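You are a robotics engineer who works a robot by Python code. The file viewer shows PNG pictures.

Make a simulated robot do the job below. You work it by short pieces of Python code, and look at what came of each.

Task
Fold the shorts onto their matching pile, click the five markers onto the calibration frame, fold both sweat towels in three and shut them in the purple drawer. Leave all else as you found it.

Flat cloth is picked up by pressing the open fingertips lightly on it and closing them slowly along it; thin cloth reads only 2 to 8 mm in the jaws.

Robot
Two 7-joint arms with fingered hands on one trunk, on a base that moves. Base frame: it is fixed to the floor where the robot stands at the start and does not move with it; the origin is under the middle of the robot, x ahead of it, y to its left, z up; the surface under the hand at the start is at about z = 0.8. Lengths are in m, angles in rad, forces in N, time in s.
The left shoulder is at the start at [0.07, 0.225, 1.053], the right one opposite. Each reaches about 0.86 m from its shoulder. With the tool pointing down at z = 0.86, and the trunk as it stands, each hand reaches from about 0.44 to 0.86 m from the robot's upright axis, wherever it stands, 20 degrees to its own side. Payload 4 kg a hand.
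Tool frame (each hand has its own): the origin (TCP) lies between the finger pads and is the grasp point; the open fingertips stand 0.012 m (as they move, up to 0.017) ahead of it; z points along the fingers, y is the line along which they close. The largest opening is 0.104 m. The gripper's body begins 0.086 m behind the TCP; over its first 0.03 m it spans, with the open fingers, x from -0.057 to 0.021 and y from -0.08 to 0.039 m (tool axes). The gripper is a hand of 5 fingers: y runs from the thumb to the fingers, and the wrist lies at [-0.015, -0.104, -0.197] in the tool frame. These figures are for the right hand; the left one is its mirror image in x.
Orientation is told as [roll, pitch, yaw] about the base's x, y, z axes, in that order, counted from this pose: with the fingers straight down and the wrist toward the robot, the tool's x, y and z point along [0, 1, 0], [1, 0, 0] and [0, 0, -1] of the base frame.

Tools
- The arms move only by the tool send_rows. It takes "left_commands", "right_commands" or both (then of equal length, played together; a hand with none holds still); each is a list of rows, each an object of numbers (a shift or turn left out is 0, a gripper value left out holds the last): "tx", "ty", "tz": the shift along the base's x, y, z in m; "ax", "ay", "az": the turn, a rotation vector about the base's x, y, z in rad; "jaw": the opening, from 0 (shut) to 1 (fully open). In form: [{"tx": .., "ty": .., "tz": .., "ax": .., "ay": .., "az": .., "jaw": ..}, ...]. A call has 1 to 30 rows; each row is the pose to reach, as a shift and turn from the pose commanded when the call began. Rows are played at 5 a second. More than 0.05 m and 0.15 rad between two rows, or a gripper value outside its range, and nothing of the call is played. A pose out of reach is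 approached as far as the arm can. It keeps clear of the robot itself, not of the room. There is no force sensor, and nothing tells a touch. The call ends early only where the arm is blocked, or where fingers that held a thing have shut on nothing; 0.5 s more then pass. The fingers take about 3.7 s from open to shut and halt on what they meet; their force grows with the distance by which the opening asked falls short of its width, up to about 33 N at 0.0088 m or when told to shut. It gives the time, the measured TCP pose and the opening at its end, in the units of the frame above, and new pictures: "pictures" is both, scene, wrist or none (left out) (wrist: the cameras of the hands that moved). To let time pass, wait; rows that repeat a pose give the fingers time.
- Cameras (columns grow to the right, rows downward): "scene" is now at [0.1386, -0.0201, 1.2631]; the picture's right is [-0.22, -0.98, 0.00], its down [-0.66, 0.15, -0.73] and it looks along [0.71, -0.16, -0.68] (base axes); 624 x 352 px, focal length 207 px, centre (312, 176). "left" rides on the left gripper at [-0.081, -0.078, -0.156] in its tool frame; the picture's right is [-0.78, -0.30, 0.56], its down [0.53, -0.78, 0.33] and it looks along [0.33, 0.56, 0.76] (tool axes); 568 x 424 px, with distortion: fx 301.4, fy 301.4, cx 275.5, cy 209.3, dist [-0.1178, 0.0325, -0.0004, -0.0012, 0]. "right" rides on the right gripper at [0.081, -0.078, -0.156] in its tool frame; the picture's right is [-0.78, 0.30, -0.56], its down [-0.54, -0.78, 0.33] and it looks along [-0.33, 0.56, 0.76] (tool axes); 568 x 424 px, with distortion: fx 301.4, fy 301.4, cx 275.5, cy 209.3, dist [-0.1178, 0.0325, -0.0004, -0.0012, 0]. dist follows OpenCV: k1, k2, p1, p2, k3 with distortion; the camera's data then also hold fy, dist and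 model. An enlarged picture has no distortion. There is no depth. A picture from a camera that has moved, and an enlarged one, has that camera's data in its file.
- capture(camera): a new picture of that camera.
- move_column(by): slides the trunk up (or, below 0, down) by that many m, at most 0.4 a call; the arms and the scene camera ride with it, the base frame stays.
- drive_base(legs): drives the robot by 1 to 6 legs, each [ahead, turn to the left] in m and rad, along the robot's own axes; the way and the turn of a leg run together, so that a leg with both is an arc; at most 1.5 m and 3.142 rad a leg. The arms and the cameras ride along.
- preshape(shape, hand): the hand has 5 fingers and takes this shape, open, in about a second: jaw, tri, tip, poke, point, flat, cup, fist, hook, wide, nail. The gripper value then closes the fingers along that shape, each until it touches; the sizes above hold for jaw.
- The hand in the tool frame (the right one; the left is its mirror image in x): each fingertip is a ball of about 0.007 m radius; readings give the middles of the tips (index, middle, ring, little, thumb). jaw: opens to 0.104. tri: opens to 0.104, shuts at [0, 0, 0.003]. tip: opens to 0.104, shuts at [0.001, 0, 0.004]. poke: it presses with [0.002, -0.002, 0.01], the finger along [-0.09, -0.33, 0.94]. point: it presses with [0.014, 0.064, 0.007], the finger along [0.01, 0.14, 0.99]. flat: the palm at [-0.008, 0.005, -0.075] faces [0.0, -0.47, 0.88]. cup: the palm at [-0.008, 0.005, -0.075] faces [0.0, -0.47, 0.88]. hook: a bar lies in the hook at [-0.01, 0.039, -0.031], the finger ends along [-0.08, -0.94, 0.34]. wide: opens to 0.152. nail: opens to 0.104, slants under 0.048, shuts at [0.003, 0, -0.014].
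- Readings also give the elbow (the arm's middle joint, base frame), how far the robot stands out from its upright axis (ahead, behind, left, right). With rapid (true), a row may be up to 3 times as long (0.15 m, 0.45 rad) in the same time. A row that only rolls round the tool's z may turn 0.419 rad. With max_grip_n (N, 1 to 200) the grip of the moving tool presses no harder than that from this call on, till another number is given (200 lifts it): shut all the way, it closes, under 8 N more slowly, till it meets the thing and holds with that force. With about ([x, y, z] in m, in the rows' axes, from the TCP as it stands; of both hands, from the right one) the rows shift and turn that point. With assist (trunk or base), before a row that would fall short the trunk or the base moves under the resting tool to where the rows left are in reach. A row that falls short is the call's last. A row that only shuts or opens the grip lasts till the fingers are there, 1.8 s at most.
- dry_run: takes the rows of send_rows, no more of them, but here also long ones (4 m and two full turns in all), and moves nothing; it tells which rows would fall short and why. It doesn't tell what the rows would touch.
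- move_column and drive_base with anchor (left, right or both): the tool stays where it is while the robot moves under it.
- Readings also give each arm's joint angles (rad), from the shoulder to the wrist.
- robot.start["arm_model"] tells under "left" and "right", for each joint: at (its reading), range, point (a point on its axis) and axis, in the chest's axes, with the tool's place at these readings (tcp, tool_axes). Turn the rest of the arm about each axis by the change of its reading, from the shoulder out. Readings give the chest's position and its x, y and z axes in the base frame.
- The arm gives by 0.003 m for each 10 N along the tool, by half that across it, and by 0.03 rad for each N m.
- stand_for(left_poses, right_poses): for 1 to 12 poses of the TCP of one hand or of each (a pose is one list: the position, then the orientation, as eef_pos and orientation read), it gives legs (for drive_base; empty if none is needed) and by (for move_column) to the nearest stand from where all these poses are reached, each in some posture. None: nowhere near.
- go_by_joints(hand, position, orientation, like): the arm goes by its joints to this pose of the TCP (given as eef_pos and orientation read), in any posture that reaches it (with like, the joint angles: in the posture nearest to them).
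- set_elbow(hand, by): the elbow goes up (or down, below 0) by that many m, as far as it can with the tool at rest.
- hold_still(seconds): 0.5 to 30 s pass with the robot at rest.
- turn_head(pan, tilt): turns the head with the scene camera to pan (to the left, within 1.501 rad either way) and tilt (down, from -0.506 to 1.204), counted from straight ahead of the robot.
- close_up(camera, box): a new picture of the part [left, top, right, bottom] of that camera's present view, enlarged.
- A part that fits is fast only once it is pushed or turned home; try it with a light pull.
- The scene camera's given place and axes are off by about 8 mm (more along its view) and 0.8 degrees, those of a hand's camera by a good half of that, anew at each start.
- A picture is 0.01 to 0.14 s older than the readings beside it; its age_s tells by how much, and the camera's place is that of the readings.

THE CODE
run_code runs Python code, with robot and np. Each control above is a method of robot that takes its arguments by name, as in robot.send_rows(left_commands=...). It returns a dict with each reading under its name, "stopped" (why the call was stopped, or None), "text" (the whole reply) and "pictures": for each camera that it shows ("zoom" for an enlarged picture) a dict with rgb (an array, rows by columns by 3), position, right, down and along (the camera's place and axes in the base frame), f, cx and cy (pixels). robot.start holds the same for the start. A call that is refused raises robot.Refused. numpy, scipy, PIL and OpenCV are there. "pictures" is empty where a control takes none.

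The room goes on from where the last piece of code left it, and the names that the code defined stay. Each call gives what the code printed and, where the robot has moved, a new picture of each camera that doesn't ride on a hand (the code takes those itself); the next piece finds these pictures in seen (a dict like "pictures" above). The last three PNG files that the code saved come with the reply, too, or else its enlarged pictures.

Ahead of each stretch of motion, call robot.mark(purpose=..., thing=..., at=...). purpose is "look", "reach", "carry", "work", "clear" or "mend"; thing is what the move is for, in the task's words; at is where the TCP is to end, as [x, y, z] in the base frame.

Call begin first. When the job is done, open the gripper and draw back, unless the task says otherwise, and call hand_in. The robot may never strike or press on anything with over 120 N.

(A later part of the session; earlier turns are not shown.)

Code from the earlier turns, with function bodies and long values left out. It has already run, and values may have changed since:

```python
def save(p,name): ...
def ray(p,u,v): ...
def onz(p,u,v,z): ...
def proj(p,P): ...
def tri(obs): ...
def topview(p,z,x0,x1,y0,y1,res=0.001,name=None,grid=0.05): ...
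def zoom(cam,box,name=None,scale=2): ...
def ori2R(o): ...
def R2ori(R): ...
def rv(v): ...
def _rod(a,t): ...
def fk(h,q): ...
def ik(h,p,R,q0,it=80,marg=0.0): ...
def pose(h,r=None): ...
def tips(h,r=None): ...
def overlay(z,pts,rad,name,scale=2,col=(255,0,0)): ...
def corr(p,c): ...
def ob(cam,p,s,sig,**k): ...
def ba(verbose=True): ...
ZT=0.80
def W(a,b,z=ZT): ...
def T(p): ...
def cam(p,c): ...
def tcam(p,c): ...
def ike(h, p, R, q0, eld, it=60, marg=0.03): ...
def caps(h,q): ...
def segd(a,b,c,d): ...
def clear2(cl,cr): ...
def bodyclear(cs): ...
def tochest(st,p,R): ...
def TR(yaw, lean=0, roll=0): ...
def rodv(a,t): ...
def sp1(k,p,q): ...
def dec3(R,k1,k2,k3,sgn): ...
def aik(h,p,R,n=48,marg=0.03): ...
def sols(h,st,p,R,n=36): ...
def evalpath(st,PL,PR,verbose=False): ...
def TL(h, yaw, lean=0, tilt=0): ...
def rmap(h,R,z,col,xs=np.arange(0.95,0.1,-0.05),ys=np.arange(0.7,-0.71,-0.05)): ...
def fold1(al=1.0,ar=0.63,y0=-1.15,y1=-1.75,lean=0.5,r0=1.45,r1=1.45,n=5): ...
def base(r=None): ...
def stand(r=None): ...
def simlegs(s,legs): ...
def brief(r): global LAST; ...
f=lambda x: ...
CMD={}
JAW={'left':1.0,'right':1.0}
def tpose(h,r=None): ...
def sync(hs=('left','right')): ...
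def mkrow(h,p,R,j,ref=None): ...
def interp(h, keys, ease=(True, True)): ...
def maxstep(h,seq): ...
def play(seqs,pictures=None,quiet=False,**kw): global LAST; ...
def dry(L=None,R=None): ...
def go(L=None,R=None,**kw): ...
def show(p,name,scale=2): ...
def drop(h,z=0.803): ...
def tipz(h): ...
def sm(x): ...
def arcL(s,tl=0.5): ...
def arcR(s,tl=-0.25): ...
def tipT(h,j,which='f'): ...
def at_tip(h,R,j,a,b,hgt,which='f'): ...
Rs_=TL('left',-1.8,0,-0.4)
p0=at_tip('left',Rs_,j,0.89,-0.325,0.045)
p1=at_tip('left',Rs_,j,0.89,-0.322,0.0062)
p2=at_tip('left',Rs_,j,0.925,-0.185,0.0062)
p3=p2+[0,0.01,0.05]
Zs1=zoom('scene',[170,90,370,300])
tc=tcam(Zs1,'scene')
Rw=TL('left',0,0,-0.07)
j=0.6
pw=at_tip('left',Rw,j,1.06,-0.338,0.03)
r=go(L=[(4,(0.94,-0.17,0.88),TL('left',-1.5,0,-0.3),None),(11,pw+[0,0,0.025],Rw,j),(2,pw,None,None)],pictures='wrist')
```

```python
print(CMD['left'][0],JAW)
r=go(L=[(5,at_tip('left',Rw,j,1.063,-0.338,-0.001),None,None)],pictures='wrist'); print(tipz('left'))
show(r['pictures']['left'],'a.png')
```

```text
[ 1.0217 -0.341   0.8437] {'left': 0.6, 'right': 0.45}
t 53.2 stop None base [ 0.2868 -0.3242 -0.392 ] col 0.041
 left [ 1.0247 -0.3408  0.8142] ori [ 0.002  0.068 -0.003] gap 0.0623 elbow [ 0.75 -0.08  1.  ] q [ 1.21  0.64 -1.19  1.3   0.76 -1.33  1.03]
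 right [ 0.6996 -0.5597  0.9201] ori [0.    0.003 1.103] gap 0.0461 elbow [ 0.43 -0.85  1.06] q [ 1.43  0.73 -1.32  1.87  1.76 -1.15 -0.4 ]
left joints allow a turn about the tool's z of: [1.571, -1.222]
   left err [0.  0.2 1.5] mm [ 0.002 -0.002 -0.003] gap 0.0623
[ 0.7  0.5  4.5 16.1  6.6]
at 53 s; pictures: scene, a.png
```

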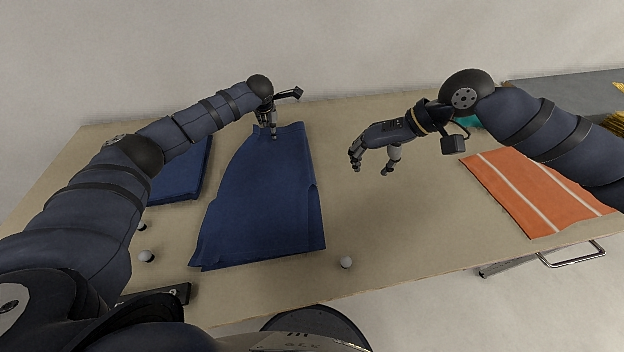

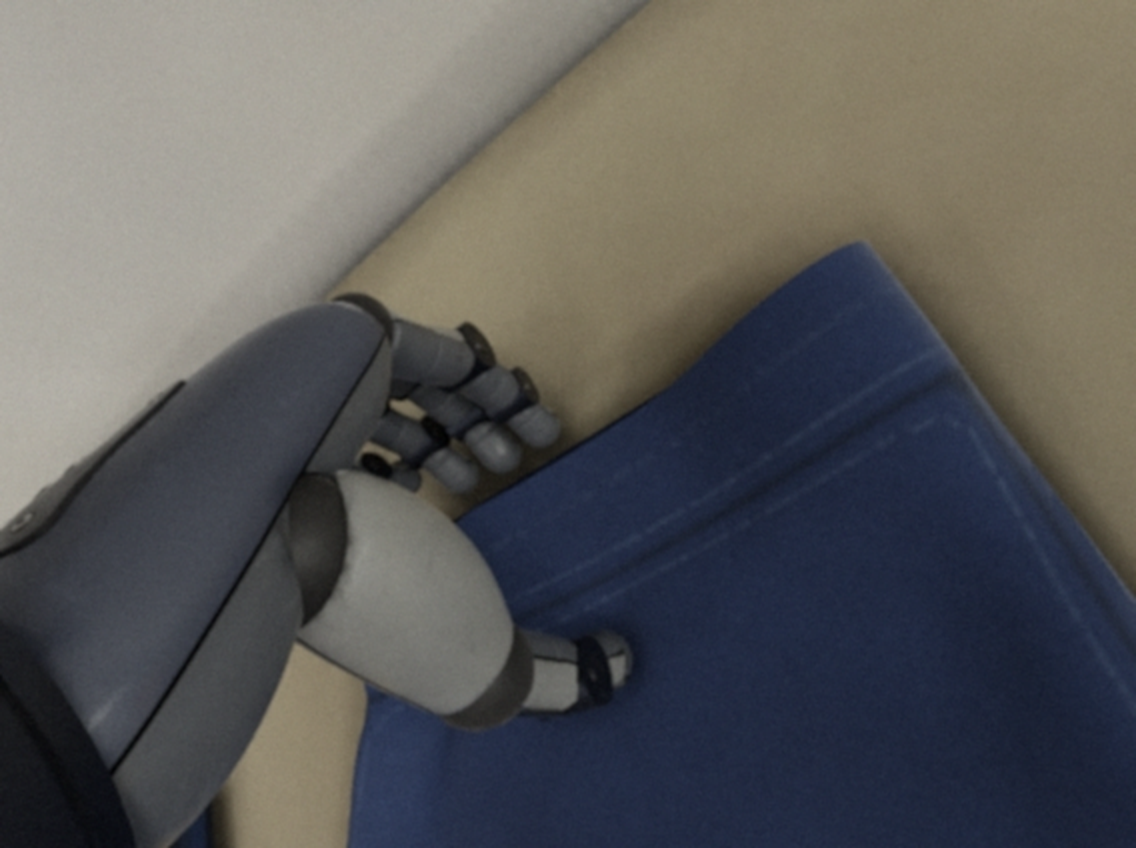

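```python
robot.mark(purpose='work',thing='shorts',at=W(1.0,-0.341,0.812).tolist())
p=CMD['left'][0].copy()
r=go(L=[(9,p+[-0.015,0,-0.0008],None,0.25)],pictures='wrist'); print(tipz('left'))
show(r['pictures']['left'],'a.png');zoom('scene',[220,80,340,180],'b.png')
```

```text
t 55.8 stop None base [ 0.2868 -0.3242 -0.392 ] col 0.041
 left [ 1.0101 -0.3406  0.8132] ori [ 0.002  0.07  -0.005] gap 0.0216 elbow [ 0.75 -0.07  1.  ] q [ 1.19  0.66 -1.19  1.38  0.75 -1.36  1.07]
 right [ 0.6998 -0.5597  0.92  ] ori [0.    0.003 1.103] gap 0.0461 elbow [ 0.43 -0.85  1.06] q [ 1.43  0.73 -1.32  1.87  1.76 -1.15 -0.4 ]
left joints allow a turn about the tool's z of: [1.745, -1.396]
   left err [0.4 0.4 1.3] mm [ 0.002 -0.    -0.005] gap 0.0216
[ 1.9  2.1  3.9 16.8  6.2]
at 56 s; pictures: scene, a.png, b.png
```

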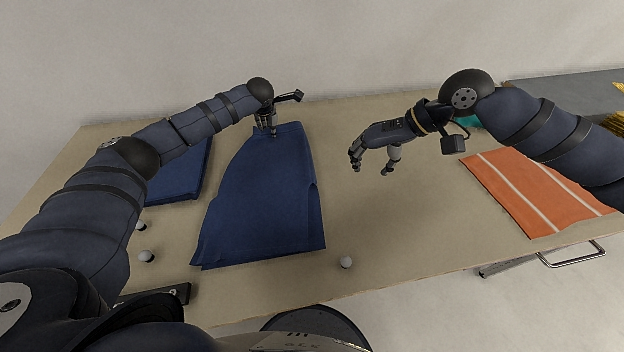

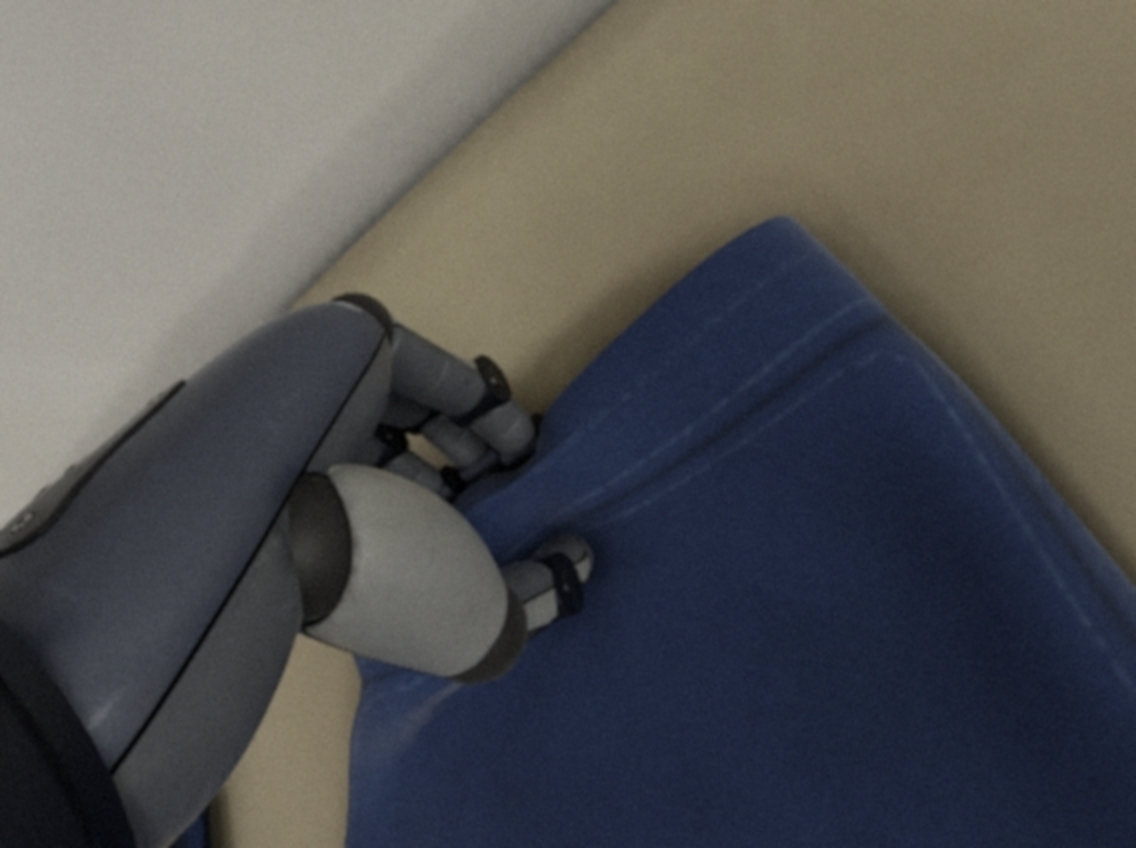

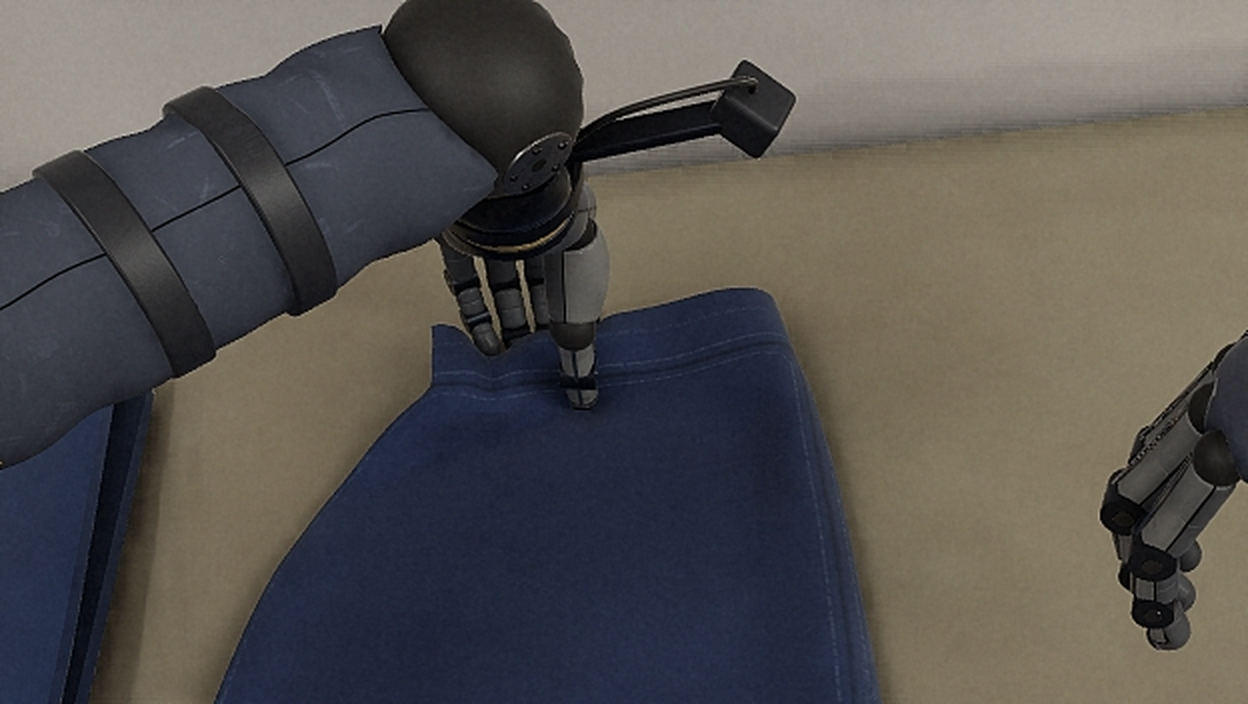

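```python
r=go(L=[(7,p+[-0.022,0,-0.0008],None,0.0),(2,None,None,None)]); print(tipz('left'),r['left_fingertips'])
robot.mark(purpose='carry',thing='shorts',at=W(0.895,0.14,0.85).tolist())
r=go(L=[(6,(0.99,-0.345,0.89),TL('left',0,0,0),None)],pictures='wrist')
show(r['pictures']['left'],'a.png');zoom('scene',[200,60,360,200],'b.png');show(robot.capture(camera='right')['pictures']['right'],'c.png')
```

```text
t 58.6 stop None base [ 0.2868 -0.3242 -0.392 ] col 0.041
 left [ 1.0026 -0.3418  0.8146] ori [ 0.002  0.068 -0.005] gap 0.0068 elbow [ 0.74 -0.07  1.  ] q [ 1.18  0.67 -1.19  1.41  0.75 -1.37  1.09]
 right [ 0.6992 -0.5599  0.9202] ori [0.    0.003 1.103] gap 0.0461 elbow [ 0.43 -0.85  1.06] q [ 1.43  0.73 -1.32  1.87  1.76 -1.15 -0.4 ]
left joints allow a turn about the tool's z of: [1.745, -1.396]
   left err [-0.1 -0.8  2.7] mm [ 0.002 -0.002 -0.005] gap 0.0068
[ 2.7  2.7  6.2 19.6  8.6] [[-0.0082, 0.0113, 0.0041], [0.0121, 0.0136, 0.004], [0.028, 0.008, 0.0009], [0.0428, 0.0094, -0.0126], [0.0029, -0.0021, -0.0009]]
t 60.2 stop None base [ 0.2867 -0.3242 -0.392 ] col 0.040
 left [ 0.9901 -0.345   0.89  ] ori [ 0.     0.    -0.003] gap 0.0043 elbow [ 0.75 -0.06  1.03] q [ 1.29  0.71 -1.17  1.56  0.76 -1.51  1.13]
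 right [ 0.6999 -0.5596  0.92  ] ori [0.    0.003 1.103] gap 0.0461 elbow [ 0.43 -0.85  1.06] q [ 1.43  0.73 -1.32  1.87  1.76 -1.16 -0.4 ]
left joints allow a turn about the tool's z of: [2.094, -1.745]
   left err [0.1 0.  0. ] mm [-0.    -0.    -0.003] gap 0.0043
at 61 s; pictures: scene, a.png, b.png, c.png
```

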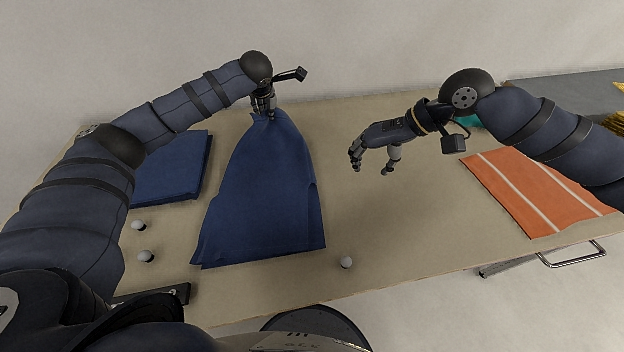

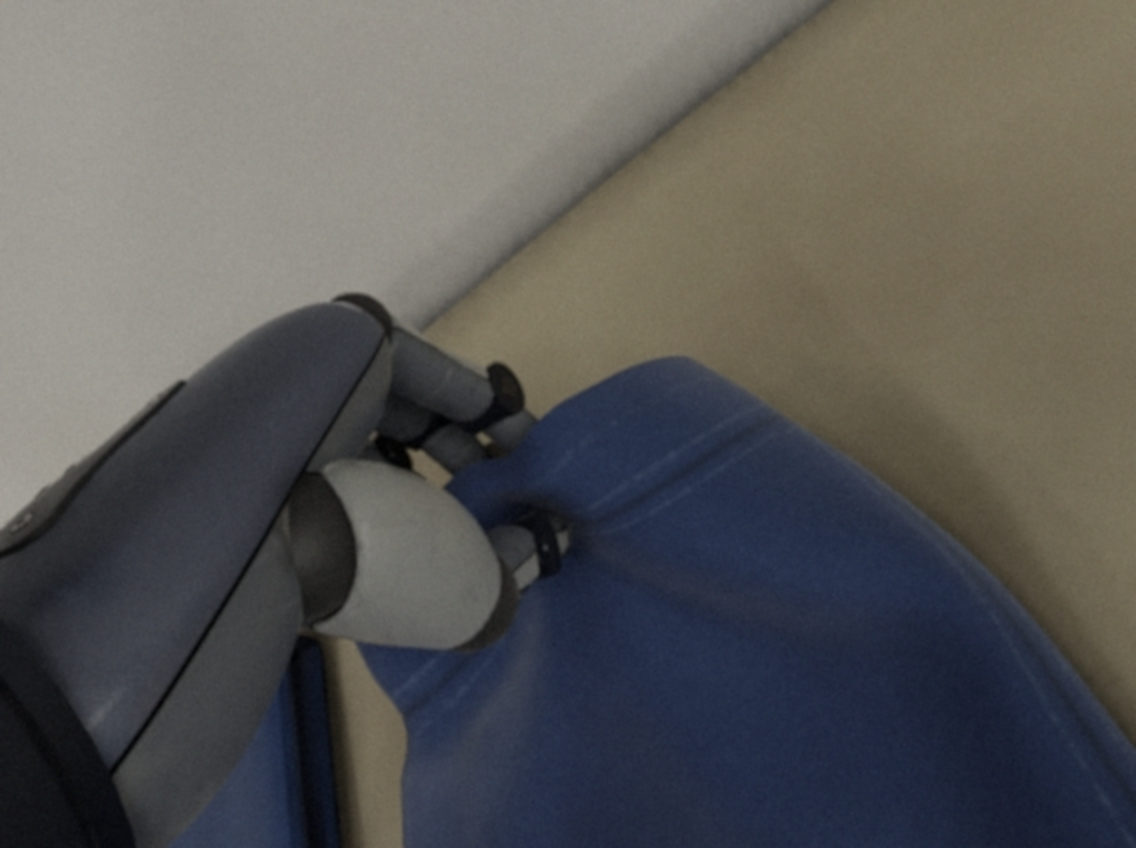

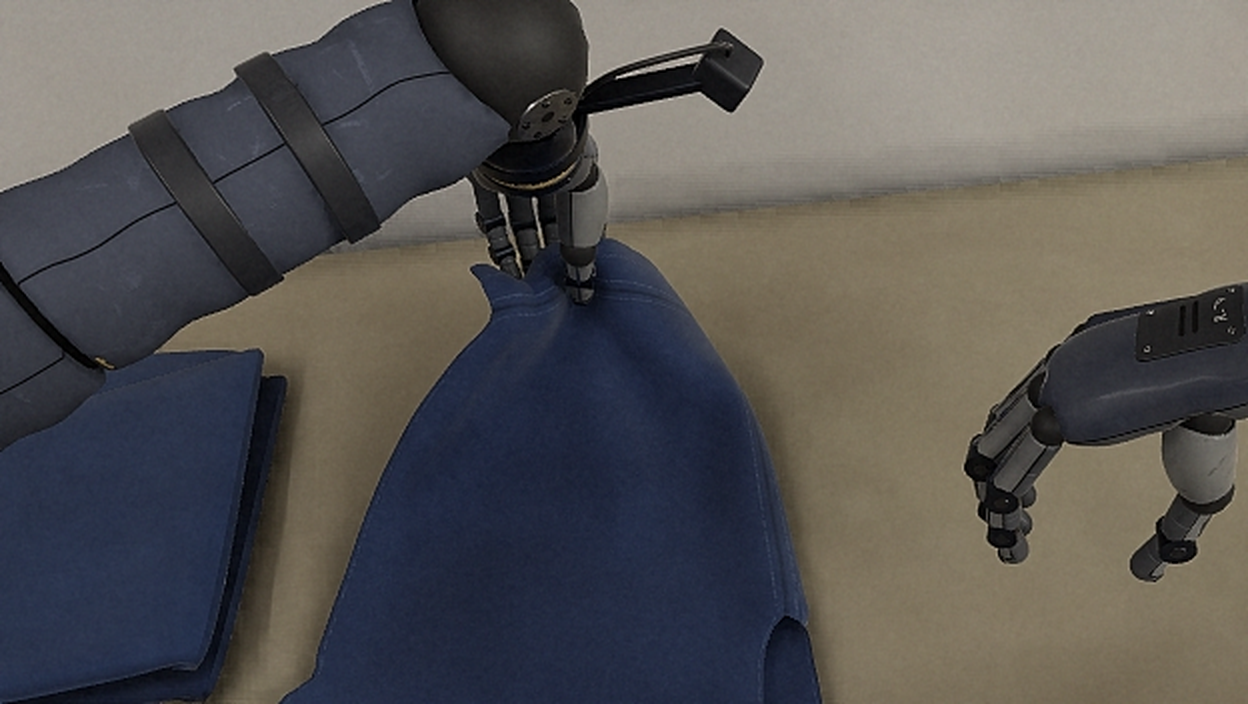

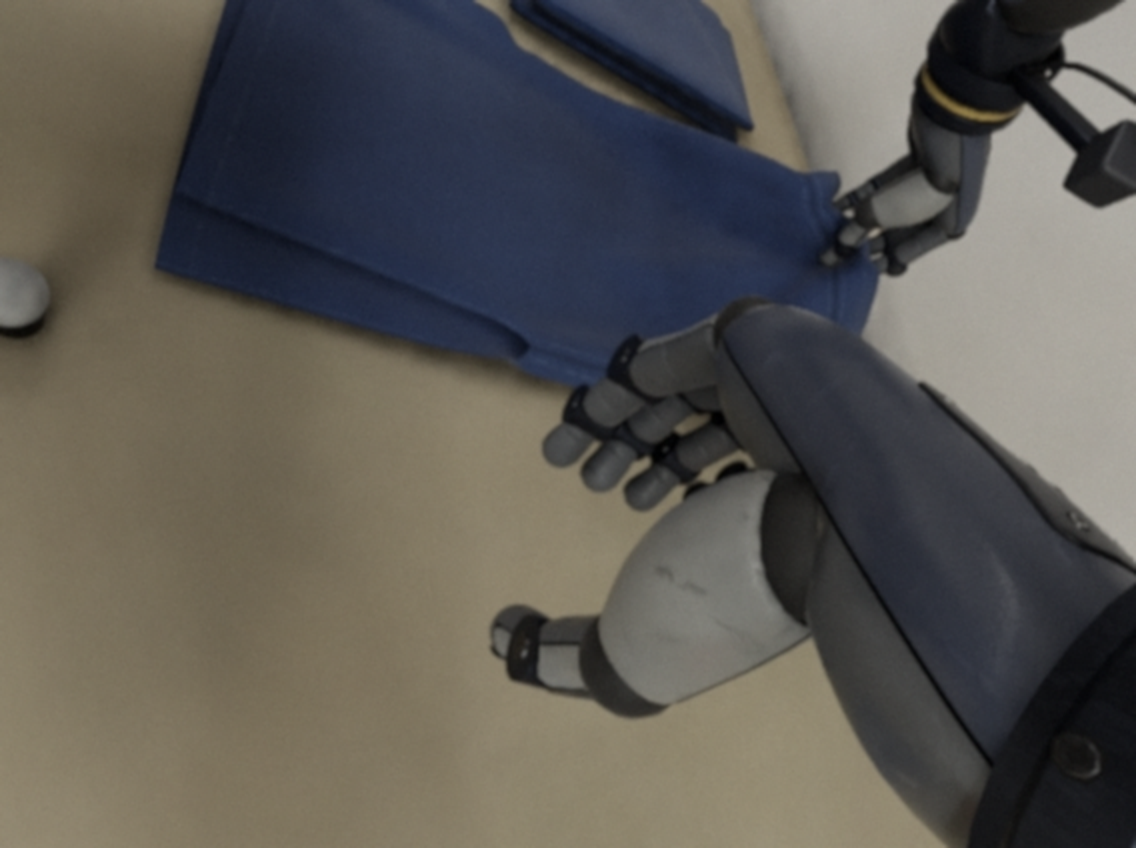

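```python
r=go(L=[(8,(0.9,-0.37,1.04),None,None)],pictures='wrist')
show(r['pictures']['left'],'a.png');zoom('scene',[160,0,400,280],'b.png');show(robot.capture(camera='right')['pictures']['right'],'c.png')
```

```text
t 62.7 stop None base [ 0.2868 -0.3242 -0.392 ] col 0.042
 left [ 0.9002 -0.3701  1.0405] ori [ 0.002  0.    -0.003] gap 0.0043 elbow [ 0.76 -0.07  1.11] q [ 1.61  0.67 -1.17  1.76  1.01 -1.86  1.27]
 right [ 0.7001 -0.5597  0.92  ] ori [0.    0.003 1.103] gap 0.0461 elbow [ 0.43 -0.85  1.06] q [ 1.43  0.73 -1.32  1.87  1.76 -1.15 -0.4 ]
left joints allow a turn about the tool's z of: [2.618, -1.92]
   left err [ 0.2 -0.1  0.5] mm [ 0.002 -0.    -0.003] gap 0.0043
at 64 s; pictures: scene, a.png, b.png, c.png
```

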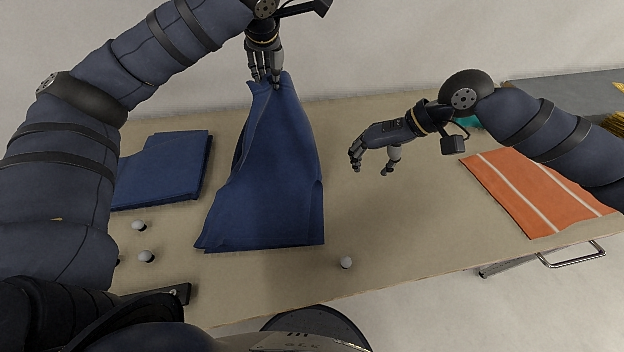

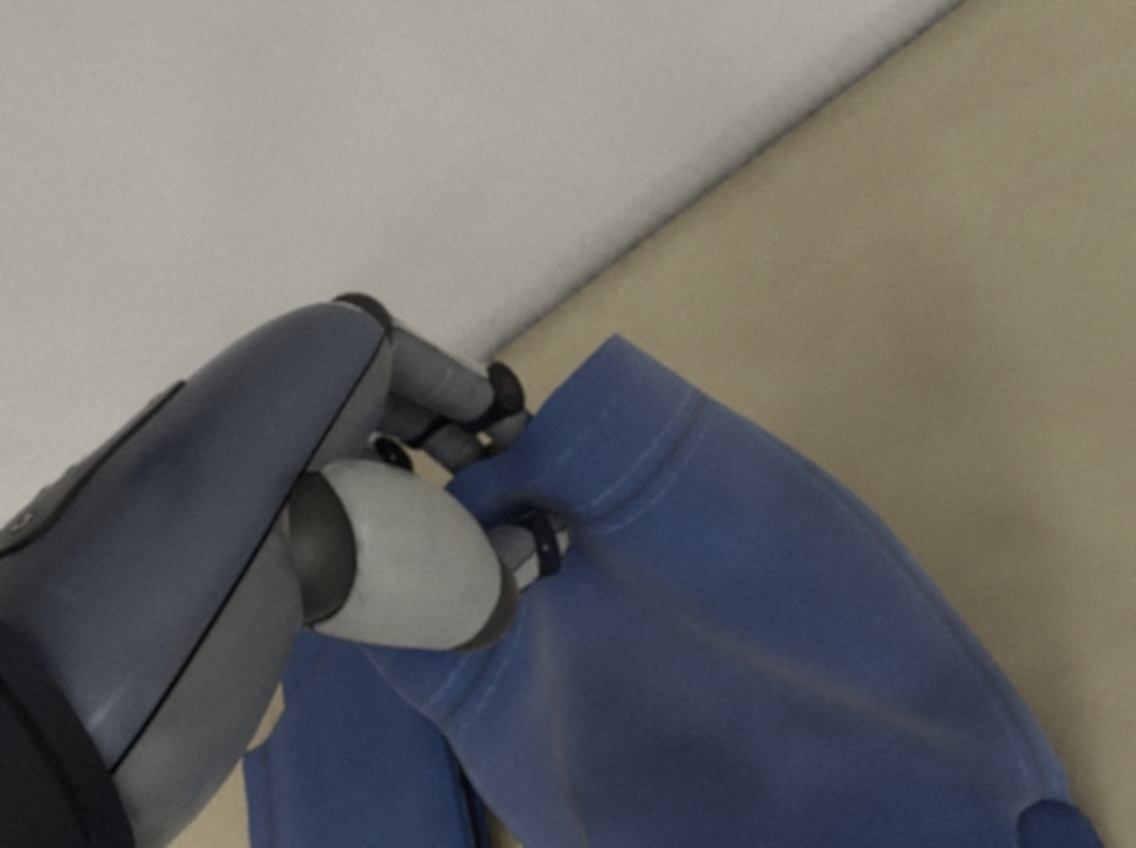

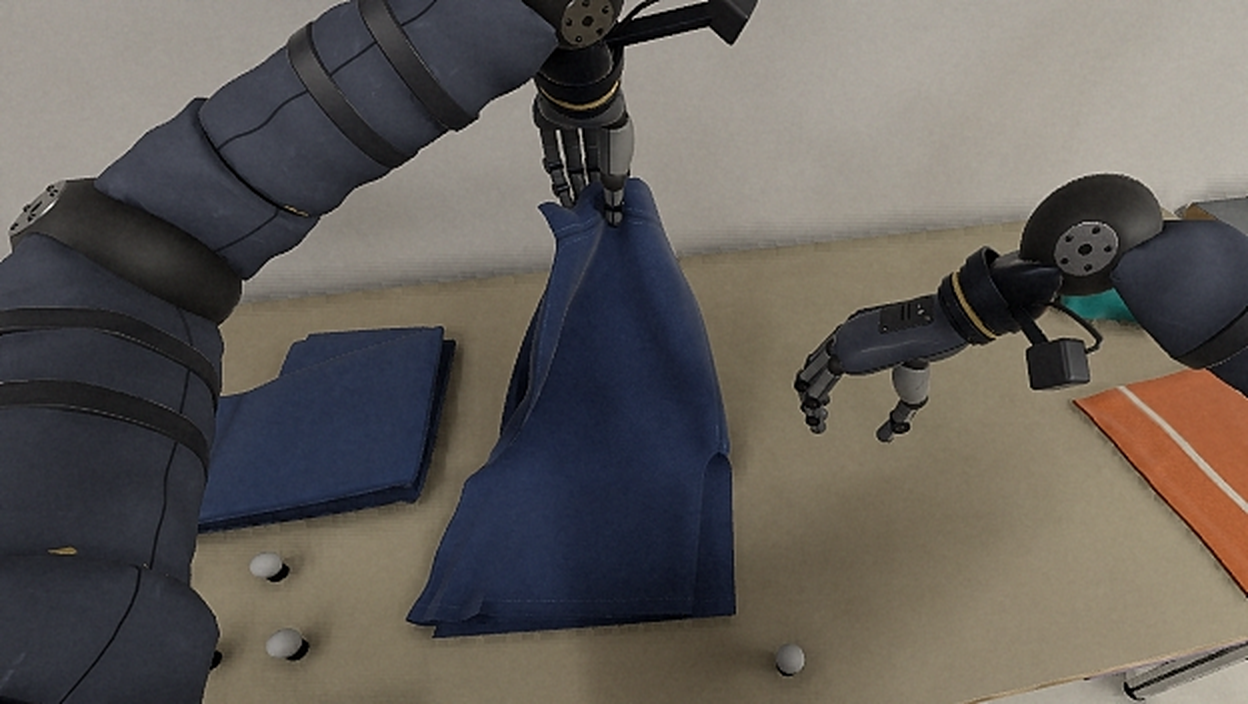

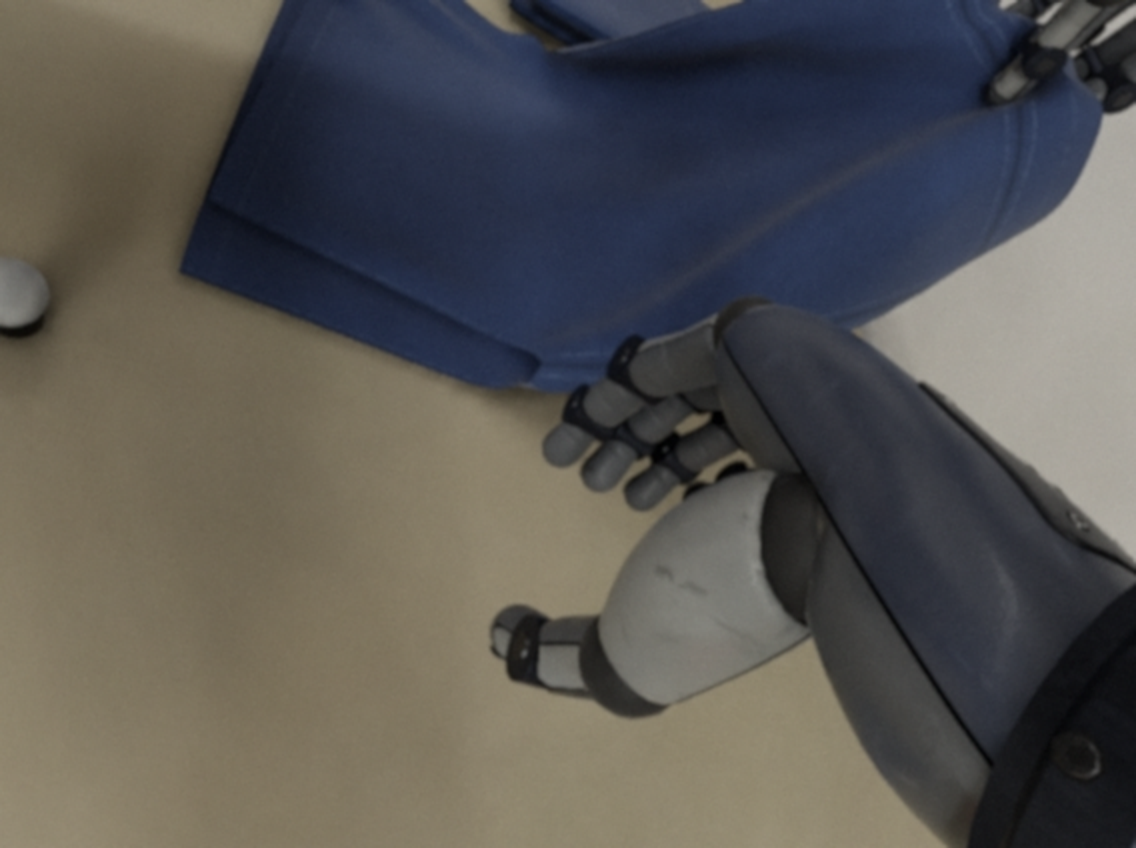

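```python
r=go(L=[(3,(0.86,-0.38,1.08),None,None)],quiet=True)
r=brief(robot.move_column(by=0.22)); sync()
zoom('scene',[160,0,400,280],'b.png');show(robot.capture(camera='right')['pictures']['right'],'c.png');show(robot.capture(camera='left')['pictures']['left'],'a.png')
```

```text
left err [-0.7  0.1 -0.3] mm [ 0.002 -0.002 -0.003] gap 0.0043
t 67.7 stop None base [ 0.2868 -0.3242 -0.392 ] col 0.260
 left [ 0.8607 -0.3805  1.2986] ori [ 0.002  0.002 -0.003] gap 0.0043 elbow [ 0.75 -0.07  1.39] q [ 1.83  0.65 -1.32  1.81  1.2  -1.87  1.4 ]
 right [ 0.7002 -0.5601  1.1388] ori [0.002 0.003 1.103] gap 0.0461 elbow [ 0.43 -0.85  1.28] q [ 1.44  0.73 -1.32  1.87  1.76 -1.15 -0.4 ]
at 69 s; pictures: scene, b.png, c.png, a.png
```

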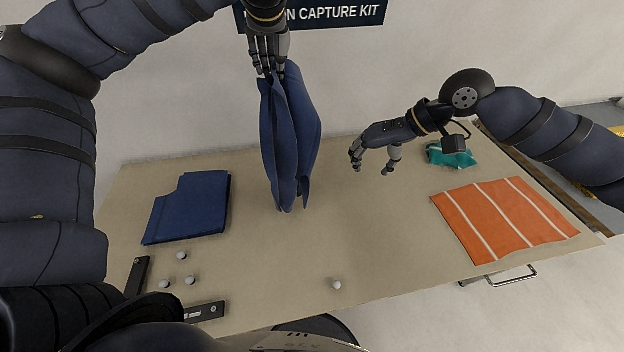

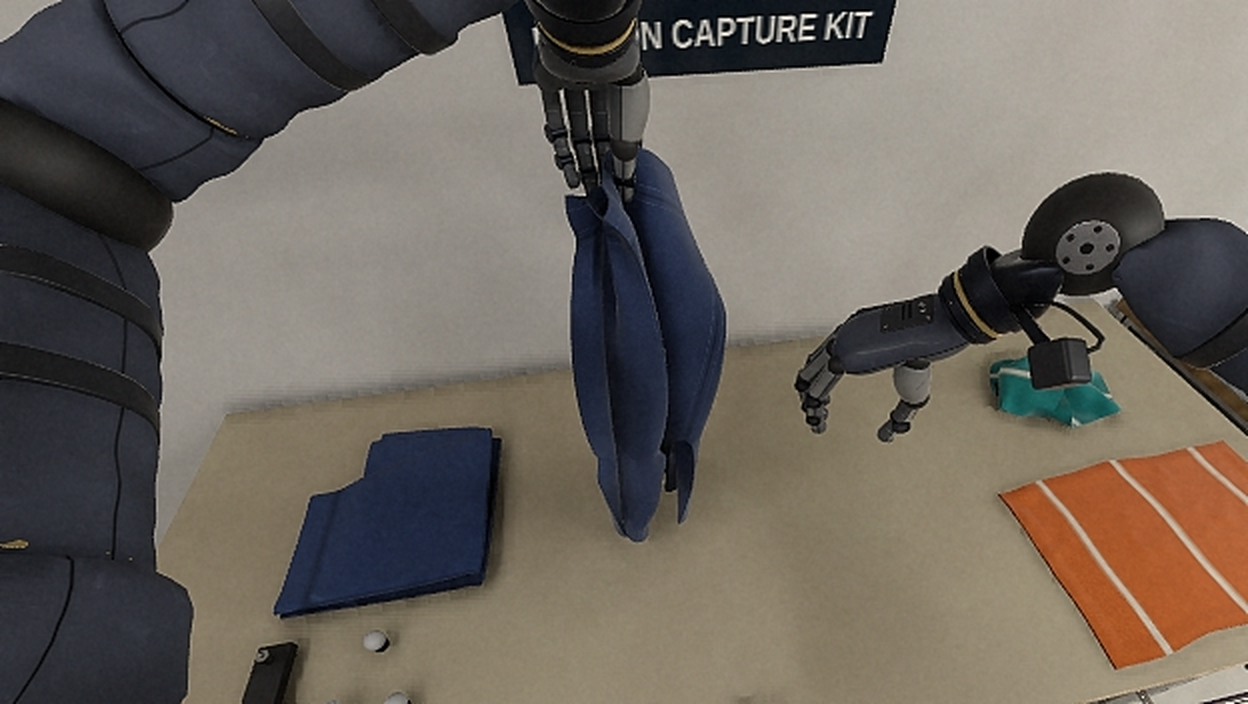

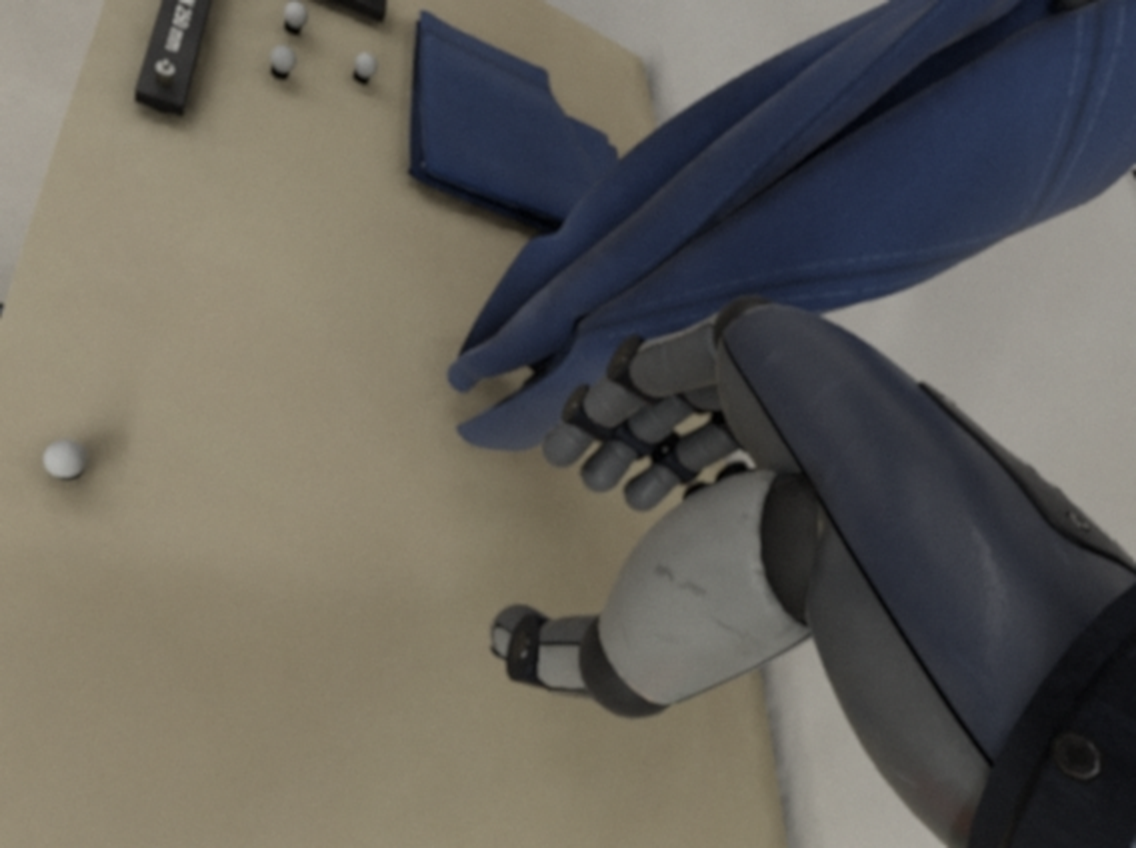

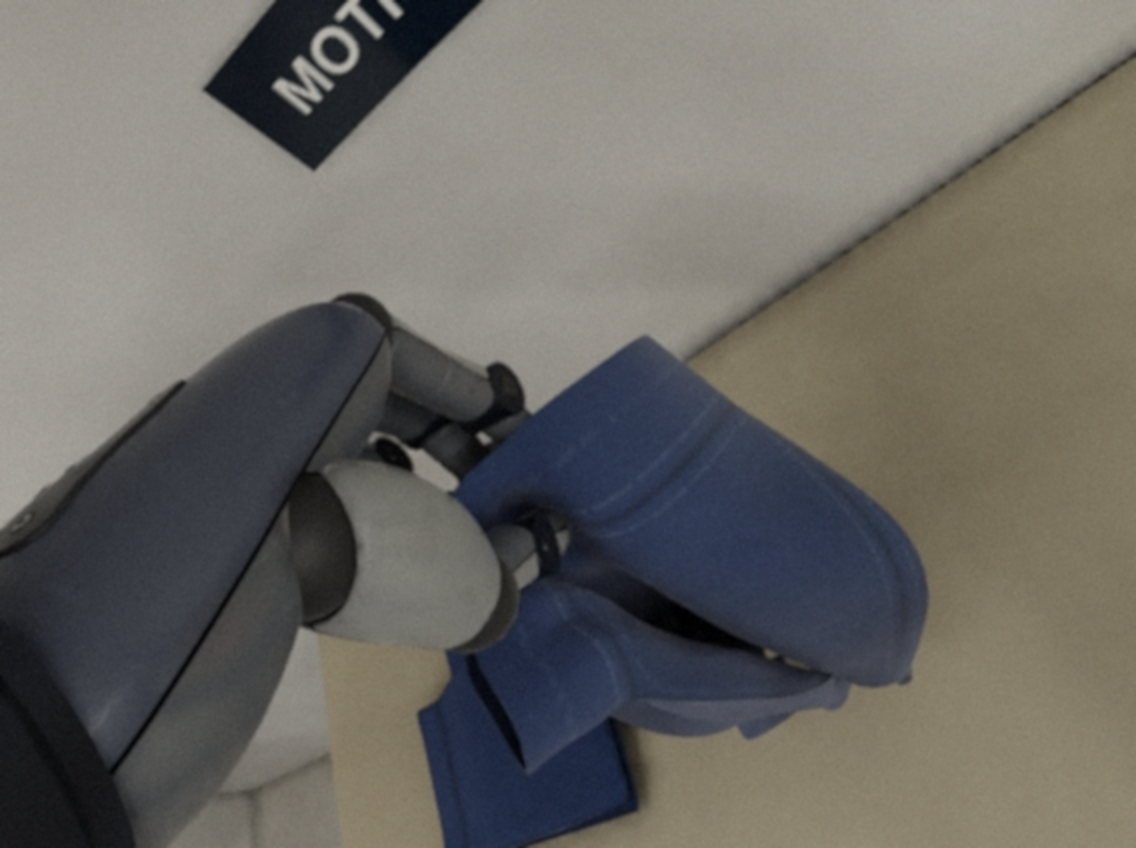

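```python
Zh1=zoom('scene',[240,130,340,225],'a.png');Zh2=zoom('right',[200,90,380,240],'b.png');Zh3=zoom('left',[280,220,480,390],'c.png')
```

```text
at 72 s; pictures: a.png, b.png, c.png
```

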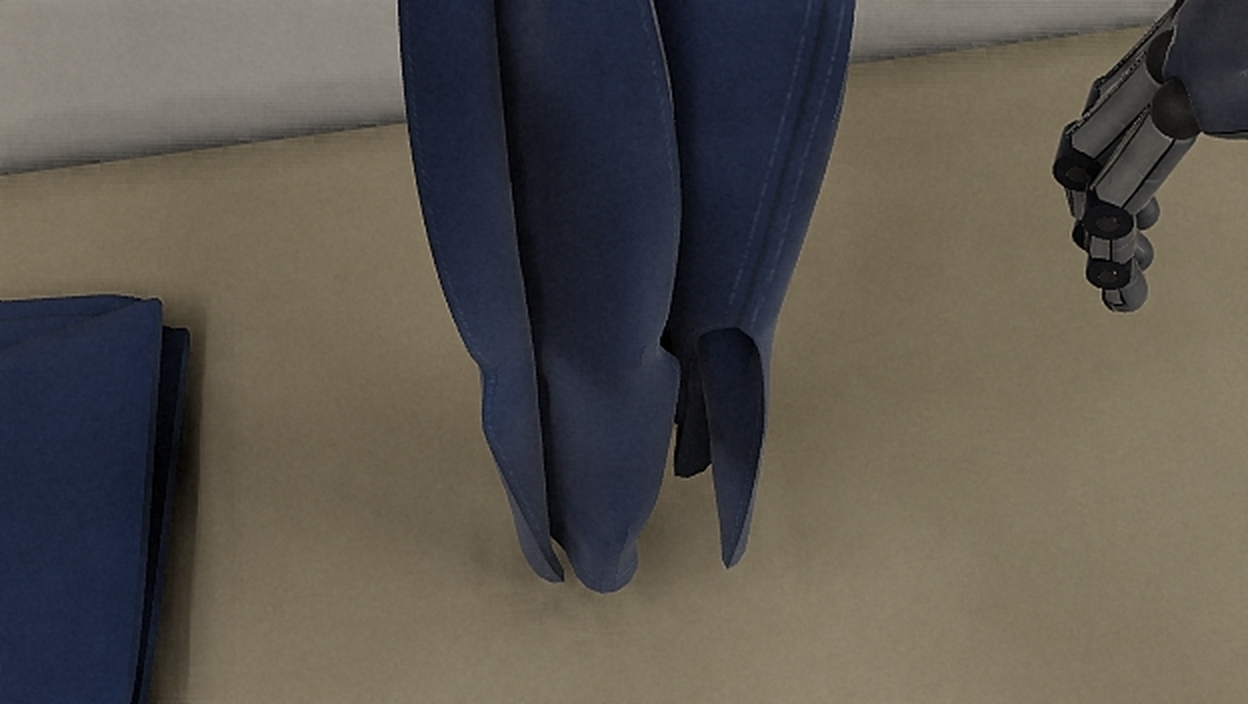

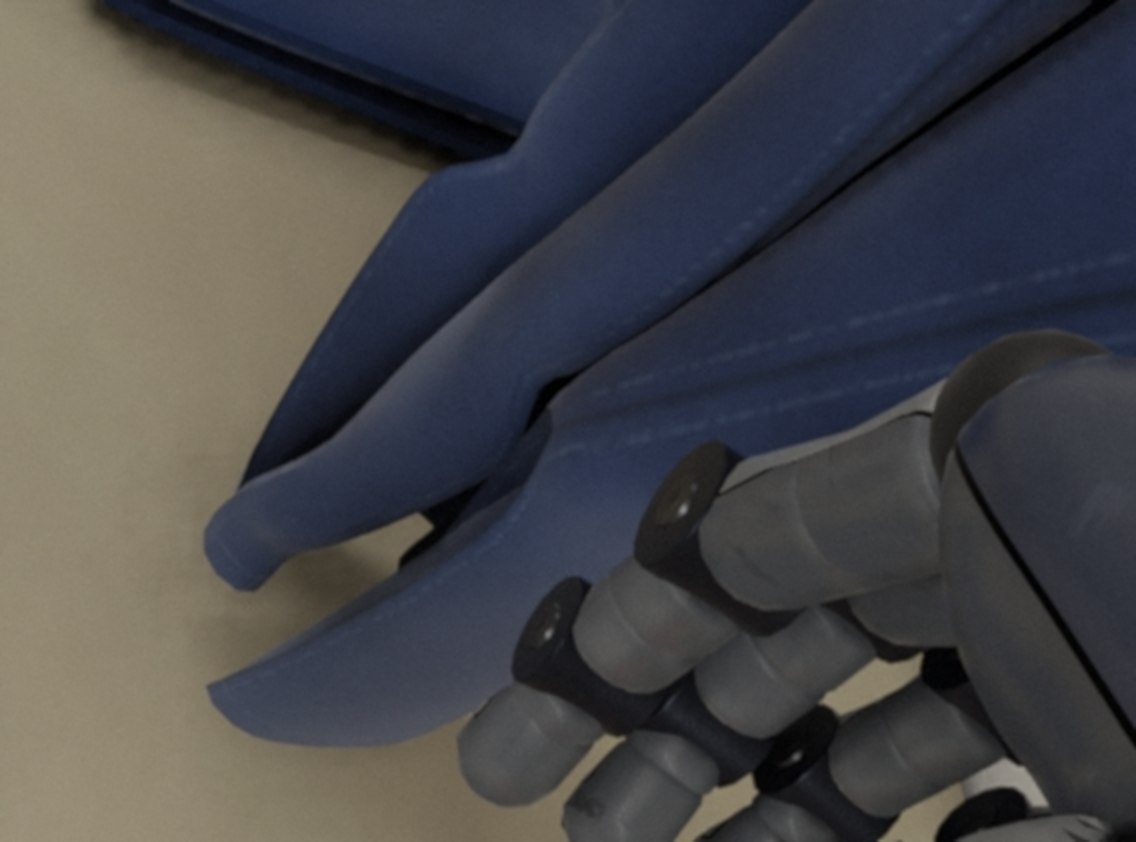

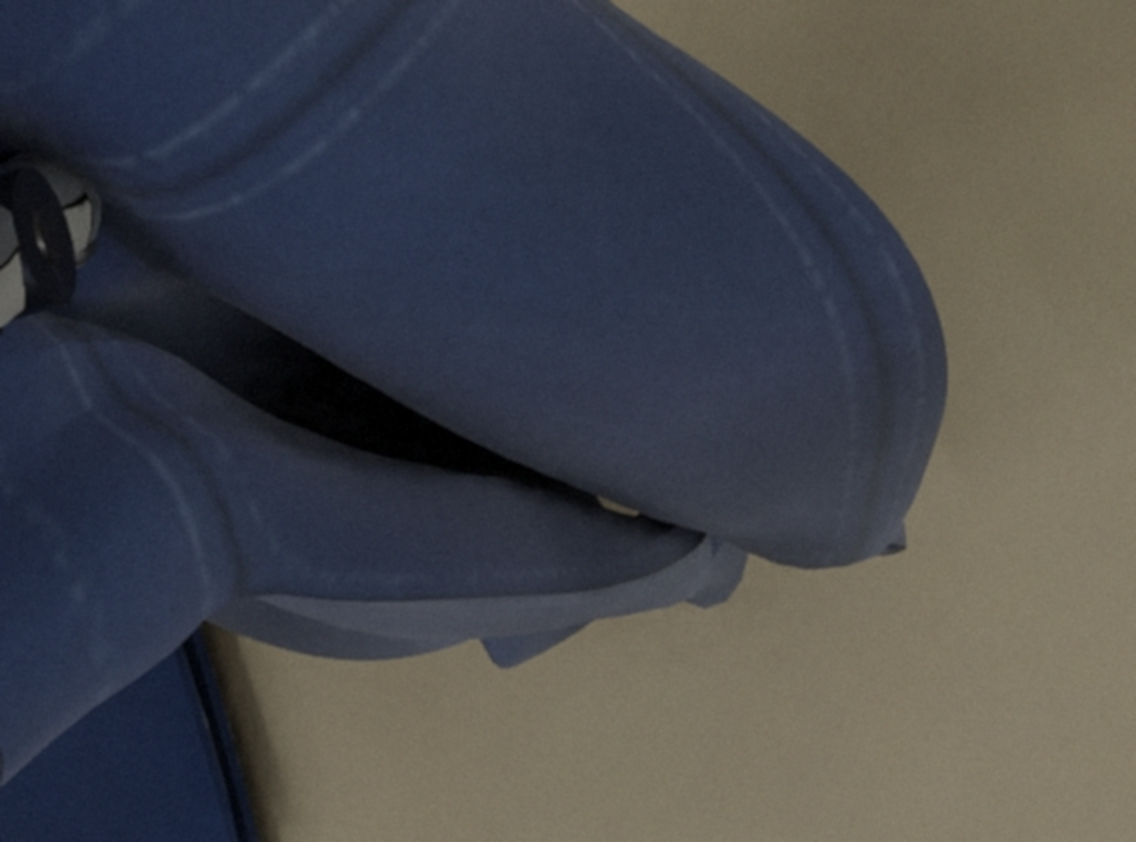

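```python
c1=tcam(Zh1,'scene');c2=tcam(Zh2,'right');c3=tcam(Zh3,'left')
print('crotch',tri([(c1,745/2,330/2),(c2,552/2,415/2)]))
print('lower inner corner',tri([(c1,728/2,567/2),(c2,208/2,688/2),(c3,905/2,548/2)]))
print('top outer corner',tri([(c1,608/2,590/2),(c2,225/2,570/2),(c3,715/2,595/2)]))
print('dark',tri([(c1,680/2,475/2),(c2,402/2,565/2)]))
print('lower outer notch',tri([(c1,484/2,428/2),(c2,435/2,172/2),(c3,503/2,665/2)]))
Rp=TL('left',-1.57)
dry([((0.89,-0.2,1.32),TL('left',-0.8)),((0.9,0.08,1.32),Rp),((0.9,0.1,1.25),Rp),((0.9,-0.1,1.1),Rp),((0.9,-0.33,0.86),Rp)])
```

```text
crotch (array([ 0.7914, -0.4179,  1.0468]), [0.0014, 0.0014])
lower inner corner (array([ 0.8006, -0.4123,  0.8527]), [0.0046, 0.0018, 0.0055])
top outer corner (array([ 0.8145, -0.3507,  0.8276]), [0.0031, 0.0095, 0.0071])
dark (array([ 0.8299, -0.3896,  0.9099]), [0.0084, 0.0084])
lower outer notch (array([ 0.8072, -0.3092,  0.9883]), [0.001, 0.0015, 0.0006])
every row is in reach
left fingertips at the last pose, as now bent (base frame): [[0.793, -0.529, 0.858], [0.814, -0.537, 0.857], [0.831, -0.53, 0.861], [0.845, -0.536, 0.873], [0.806, -0.521, 0.863]]
at 72 s; pictures: scene
```

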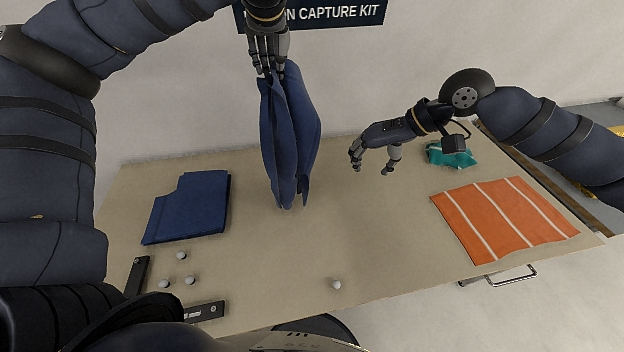

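```python
robot.mark(purpose='carry',thing='shorts',at=W(0.9,-0.31,0.87).tolist())
dry([((0.87,-0.2,1.325),TL('left',-0.4)),((0.875,0.11,1.32),TL('left',-0.8)),((0.875,0.08,1.275),TL('left',-0.8))])
r=go(L=[(4,(0.862,-0.35,1.325),TL('left',-0.05),None),(16,(0.875,0.1,1.325),TL('left',-0.8),None),(5,(0.875,0.105,1.305),None,None)],pictures='wrist')
show(r['pictures']['left'],'a.png');zoom('scene',[60,60,300,300],'b.png');show(robot.capture(camera='right')['pictures']['right'],'c.png')
```

```text
every row is in reach
left fingertips at the last pose, as now bent (base frame): [[0.869, -0.129, 1.273], [0.889, -0.12, 1.272], [0.897, -0.104, 1.276], [0.911, -0.097, 1.288], [0.873, -0.114, 1.278]]
t 77.9 stop None base [ 0.2868 -0.3242 -0.392 ] col 0.260
 left [0.8745 0.1057 1.3061] ori [-0.004 -0.005 -0.794] gap 0.0040 elbow [0.56 0.16 1.32] q [ 1.82  1.63 -1.14  1.28  1.8  -1.72 -0.64]
 right [ 0.7002 -0.5598  1.1401] ori [0.    0.003 1.103] gap 0.0461 elbow [ 0.43 -0.85  1.28] q [ 1.44  0.73 -1.32  1.87  1.76 -1.15 -0.4 ]
left joints allow a turn about the tool's z of: [0.524, -1.571]
   left err [-0.5  0.7  1.1] mm [-0.006 -0.001  0.006] gap 0.004
at 79 s; pictures: scene, a.png, b.png, c.png
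```

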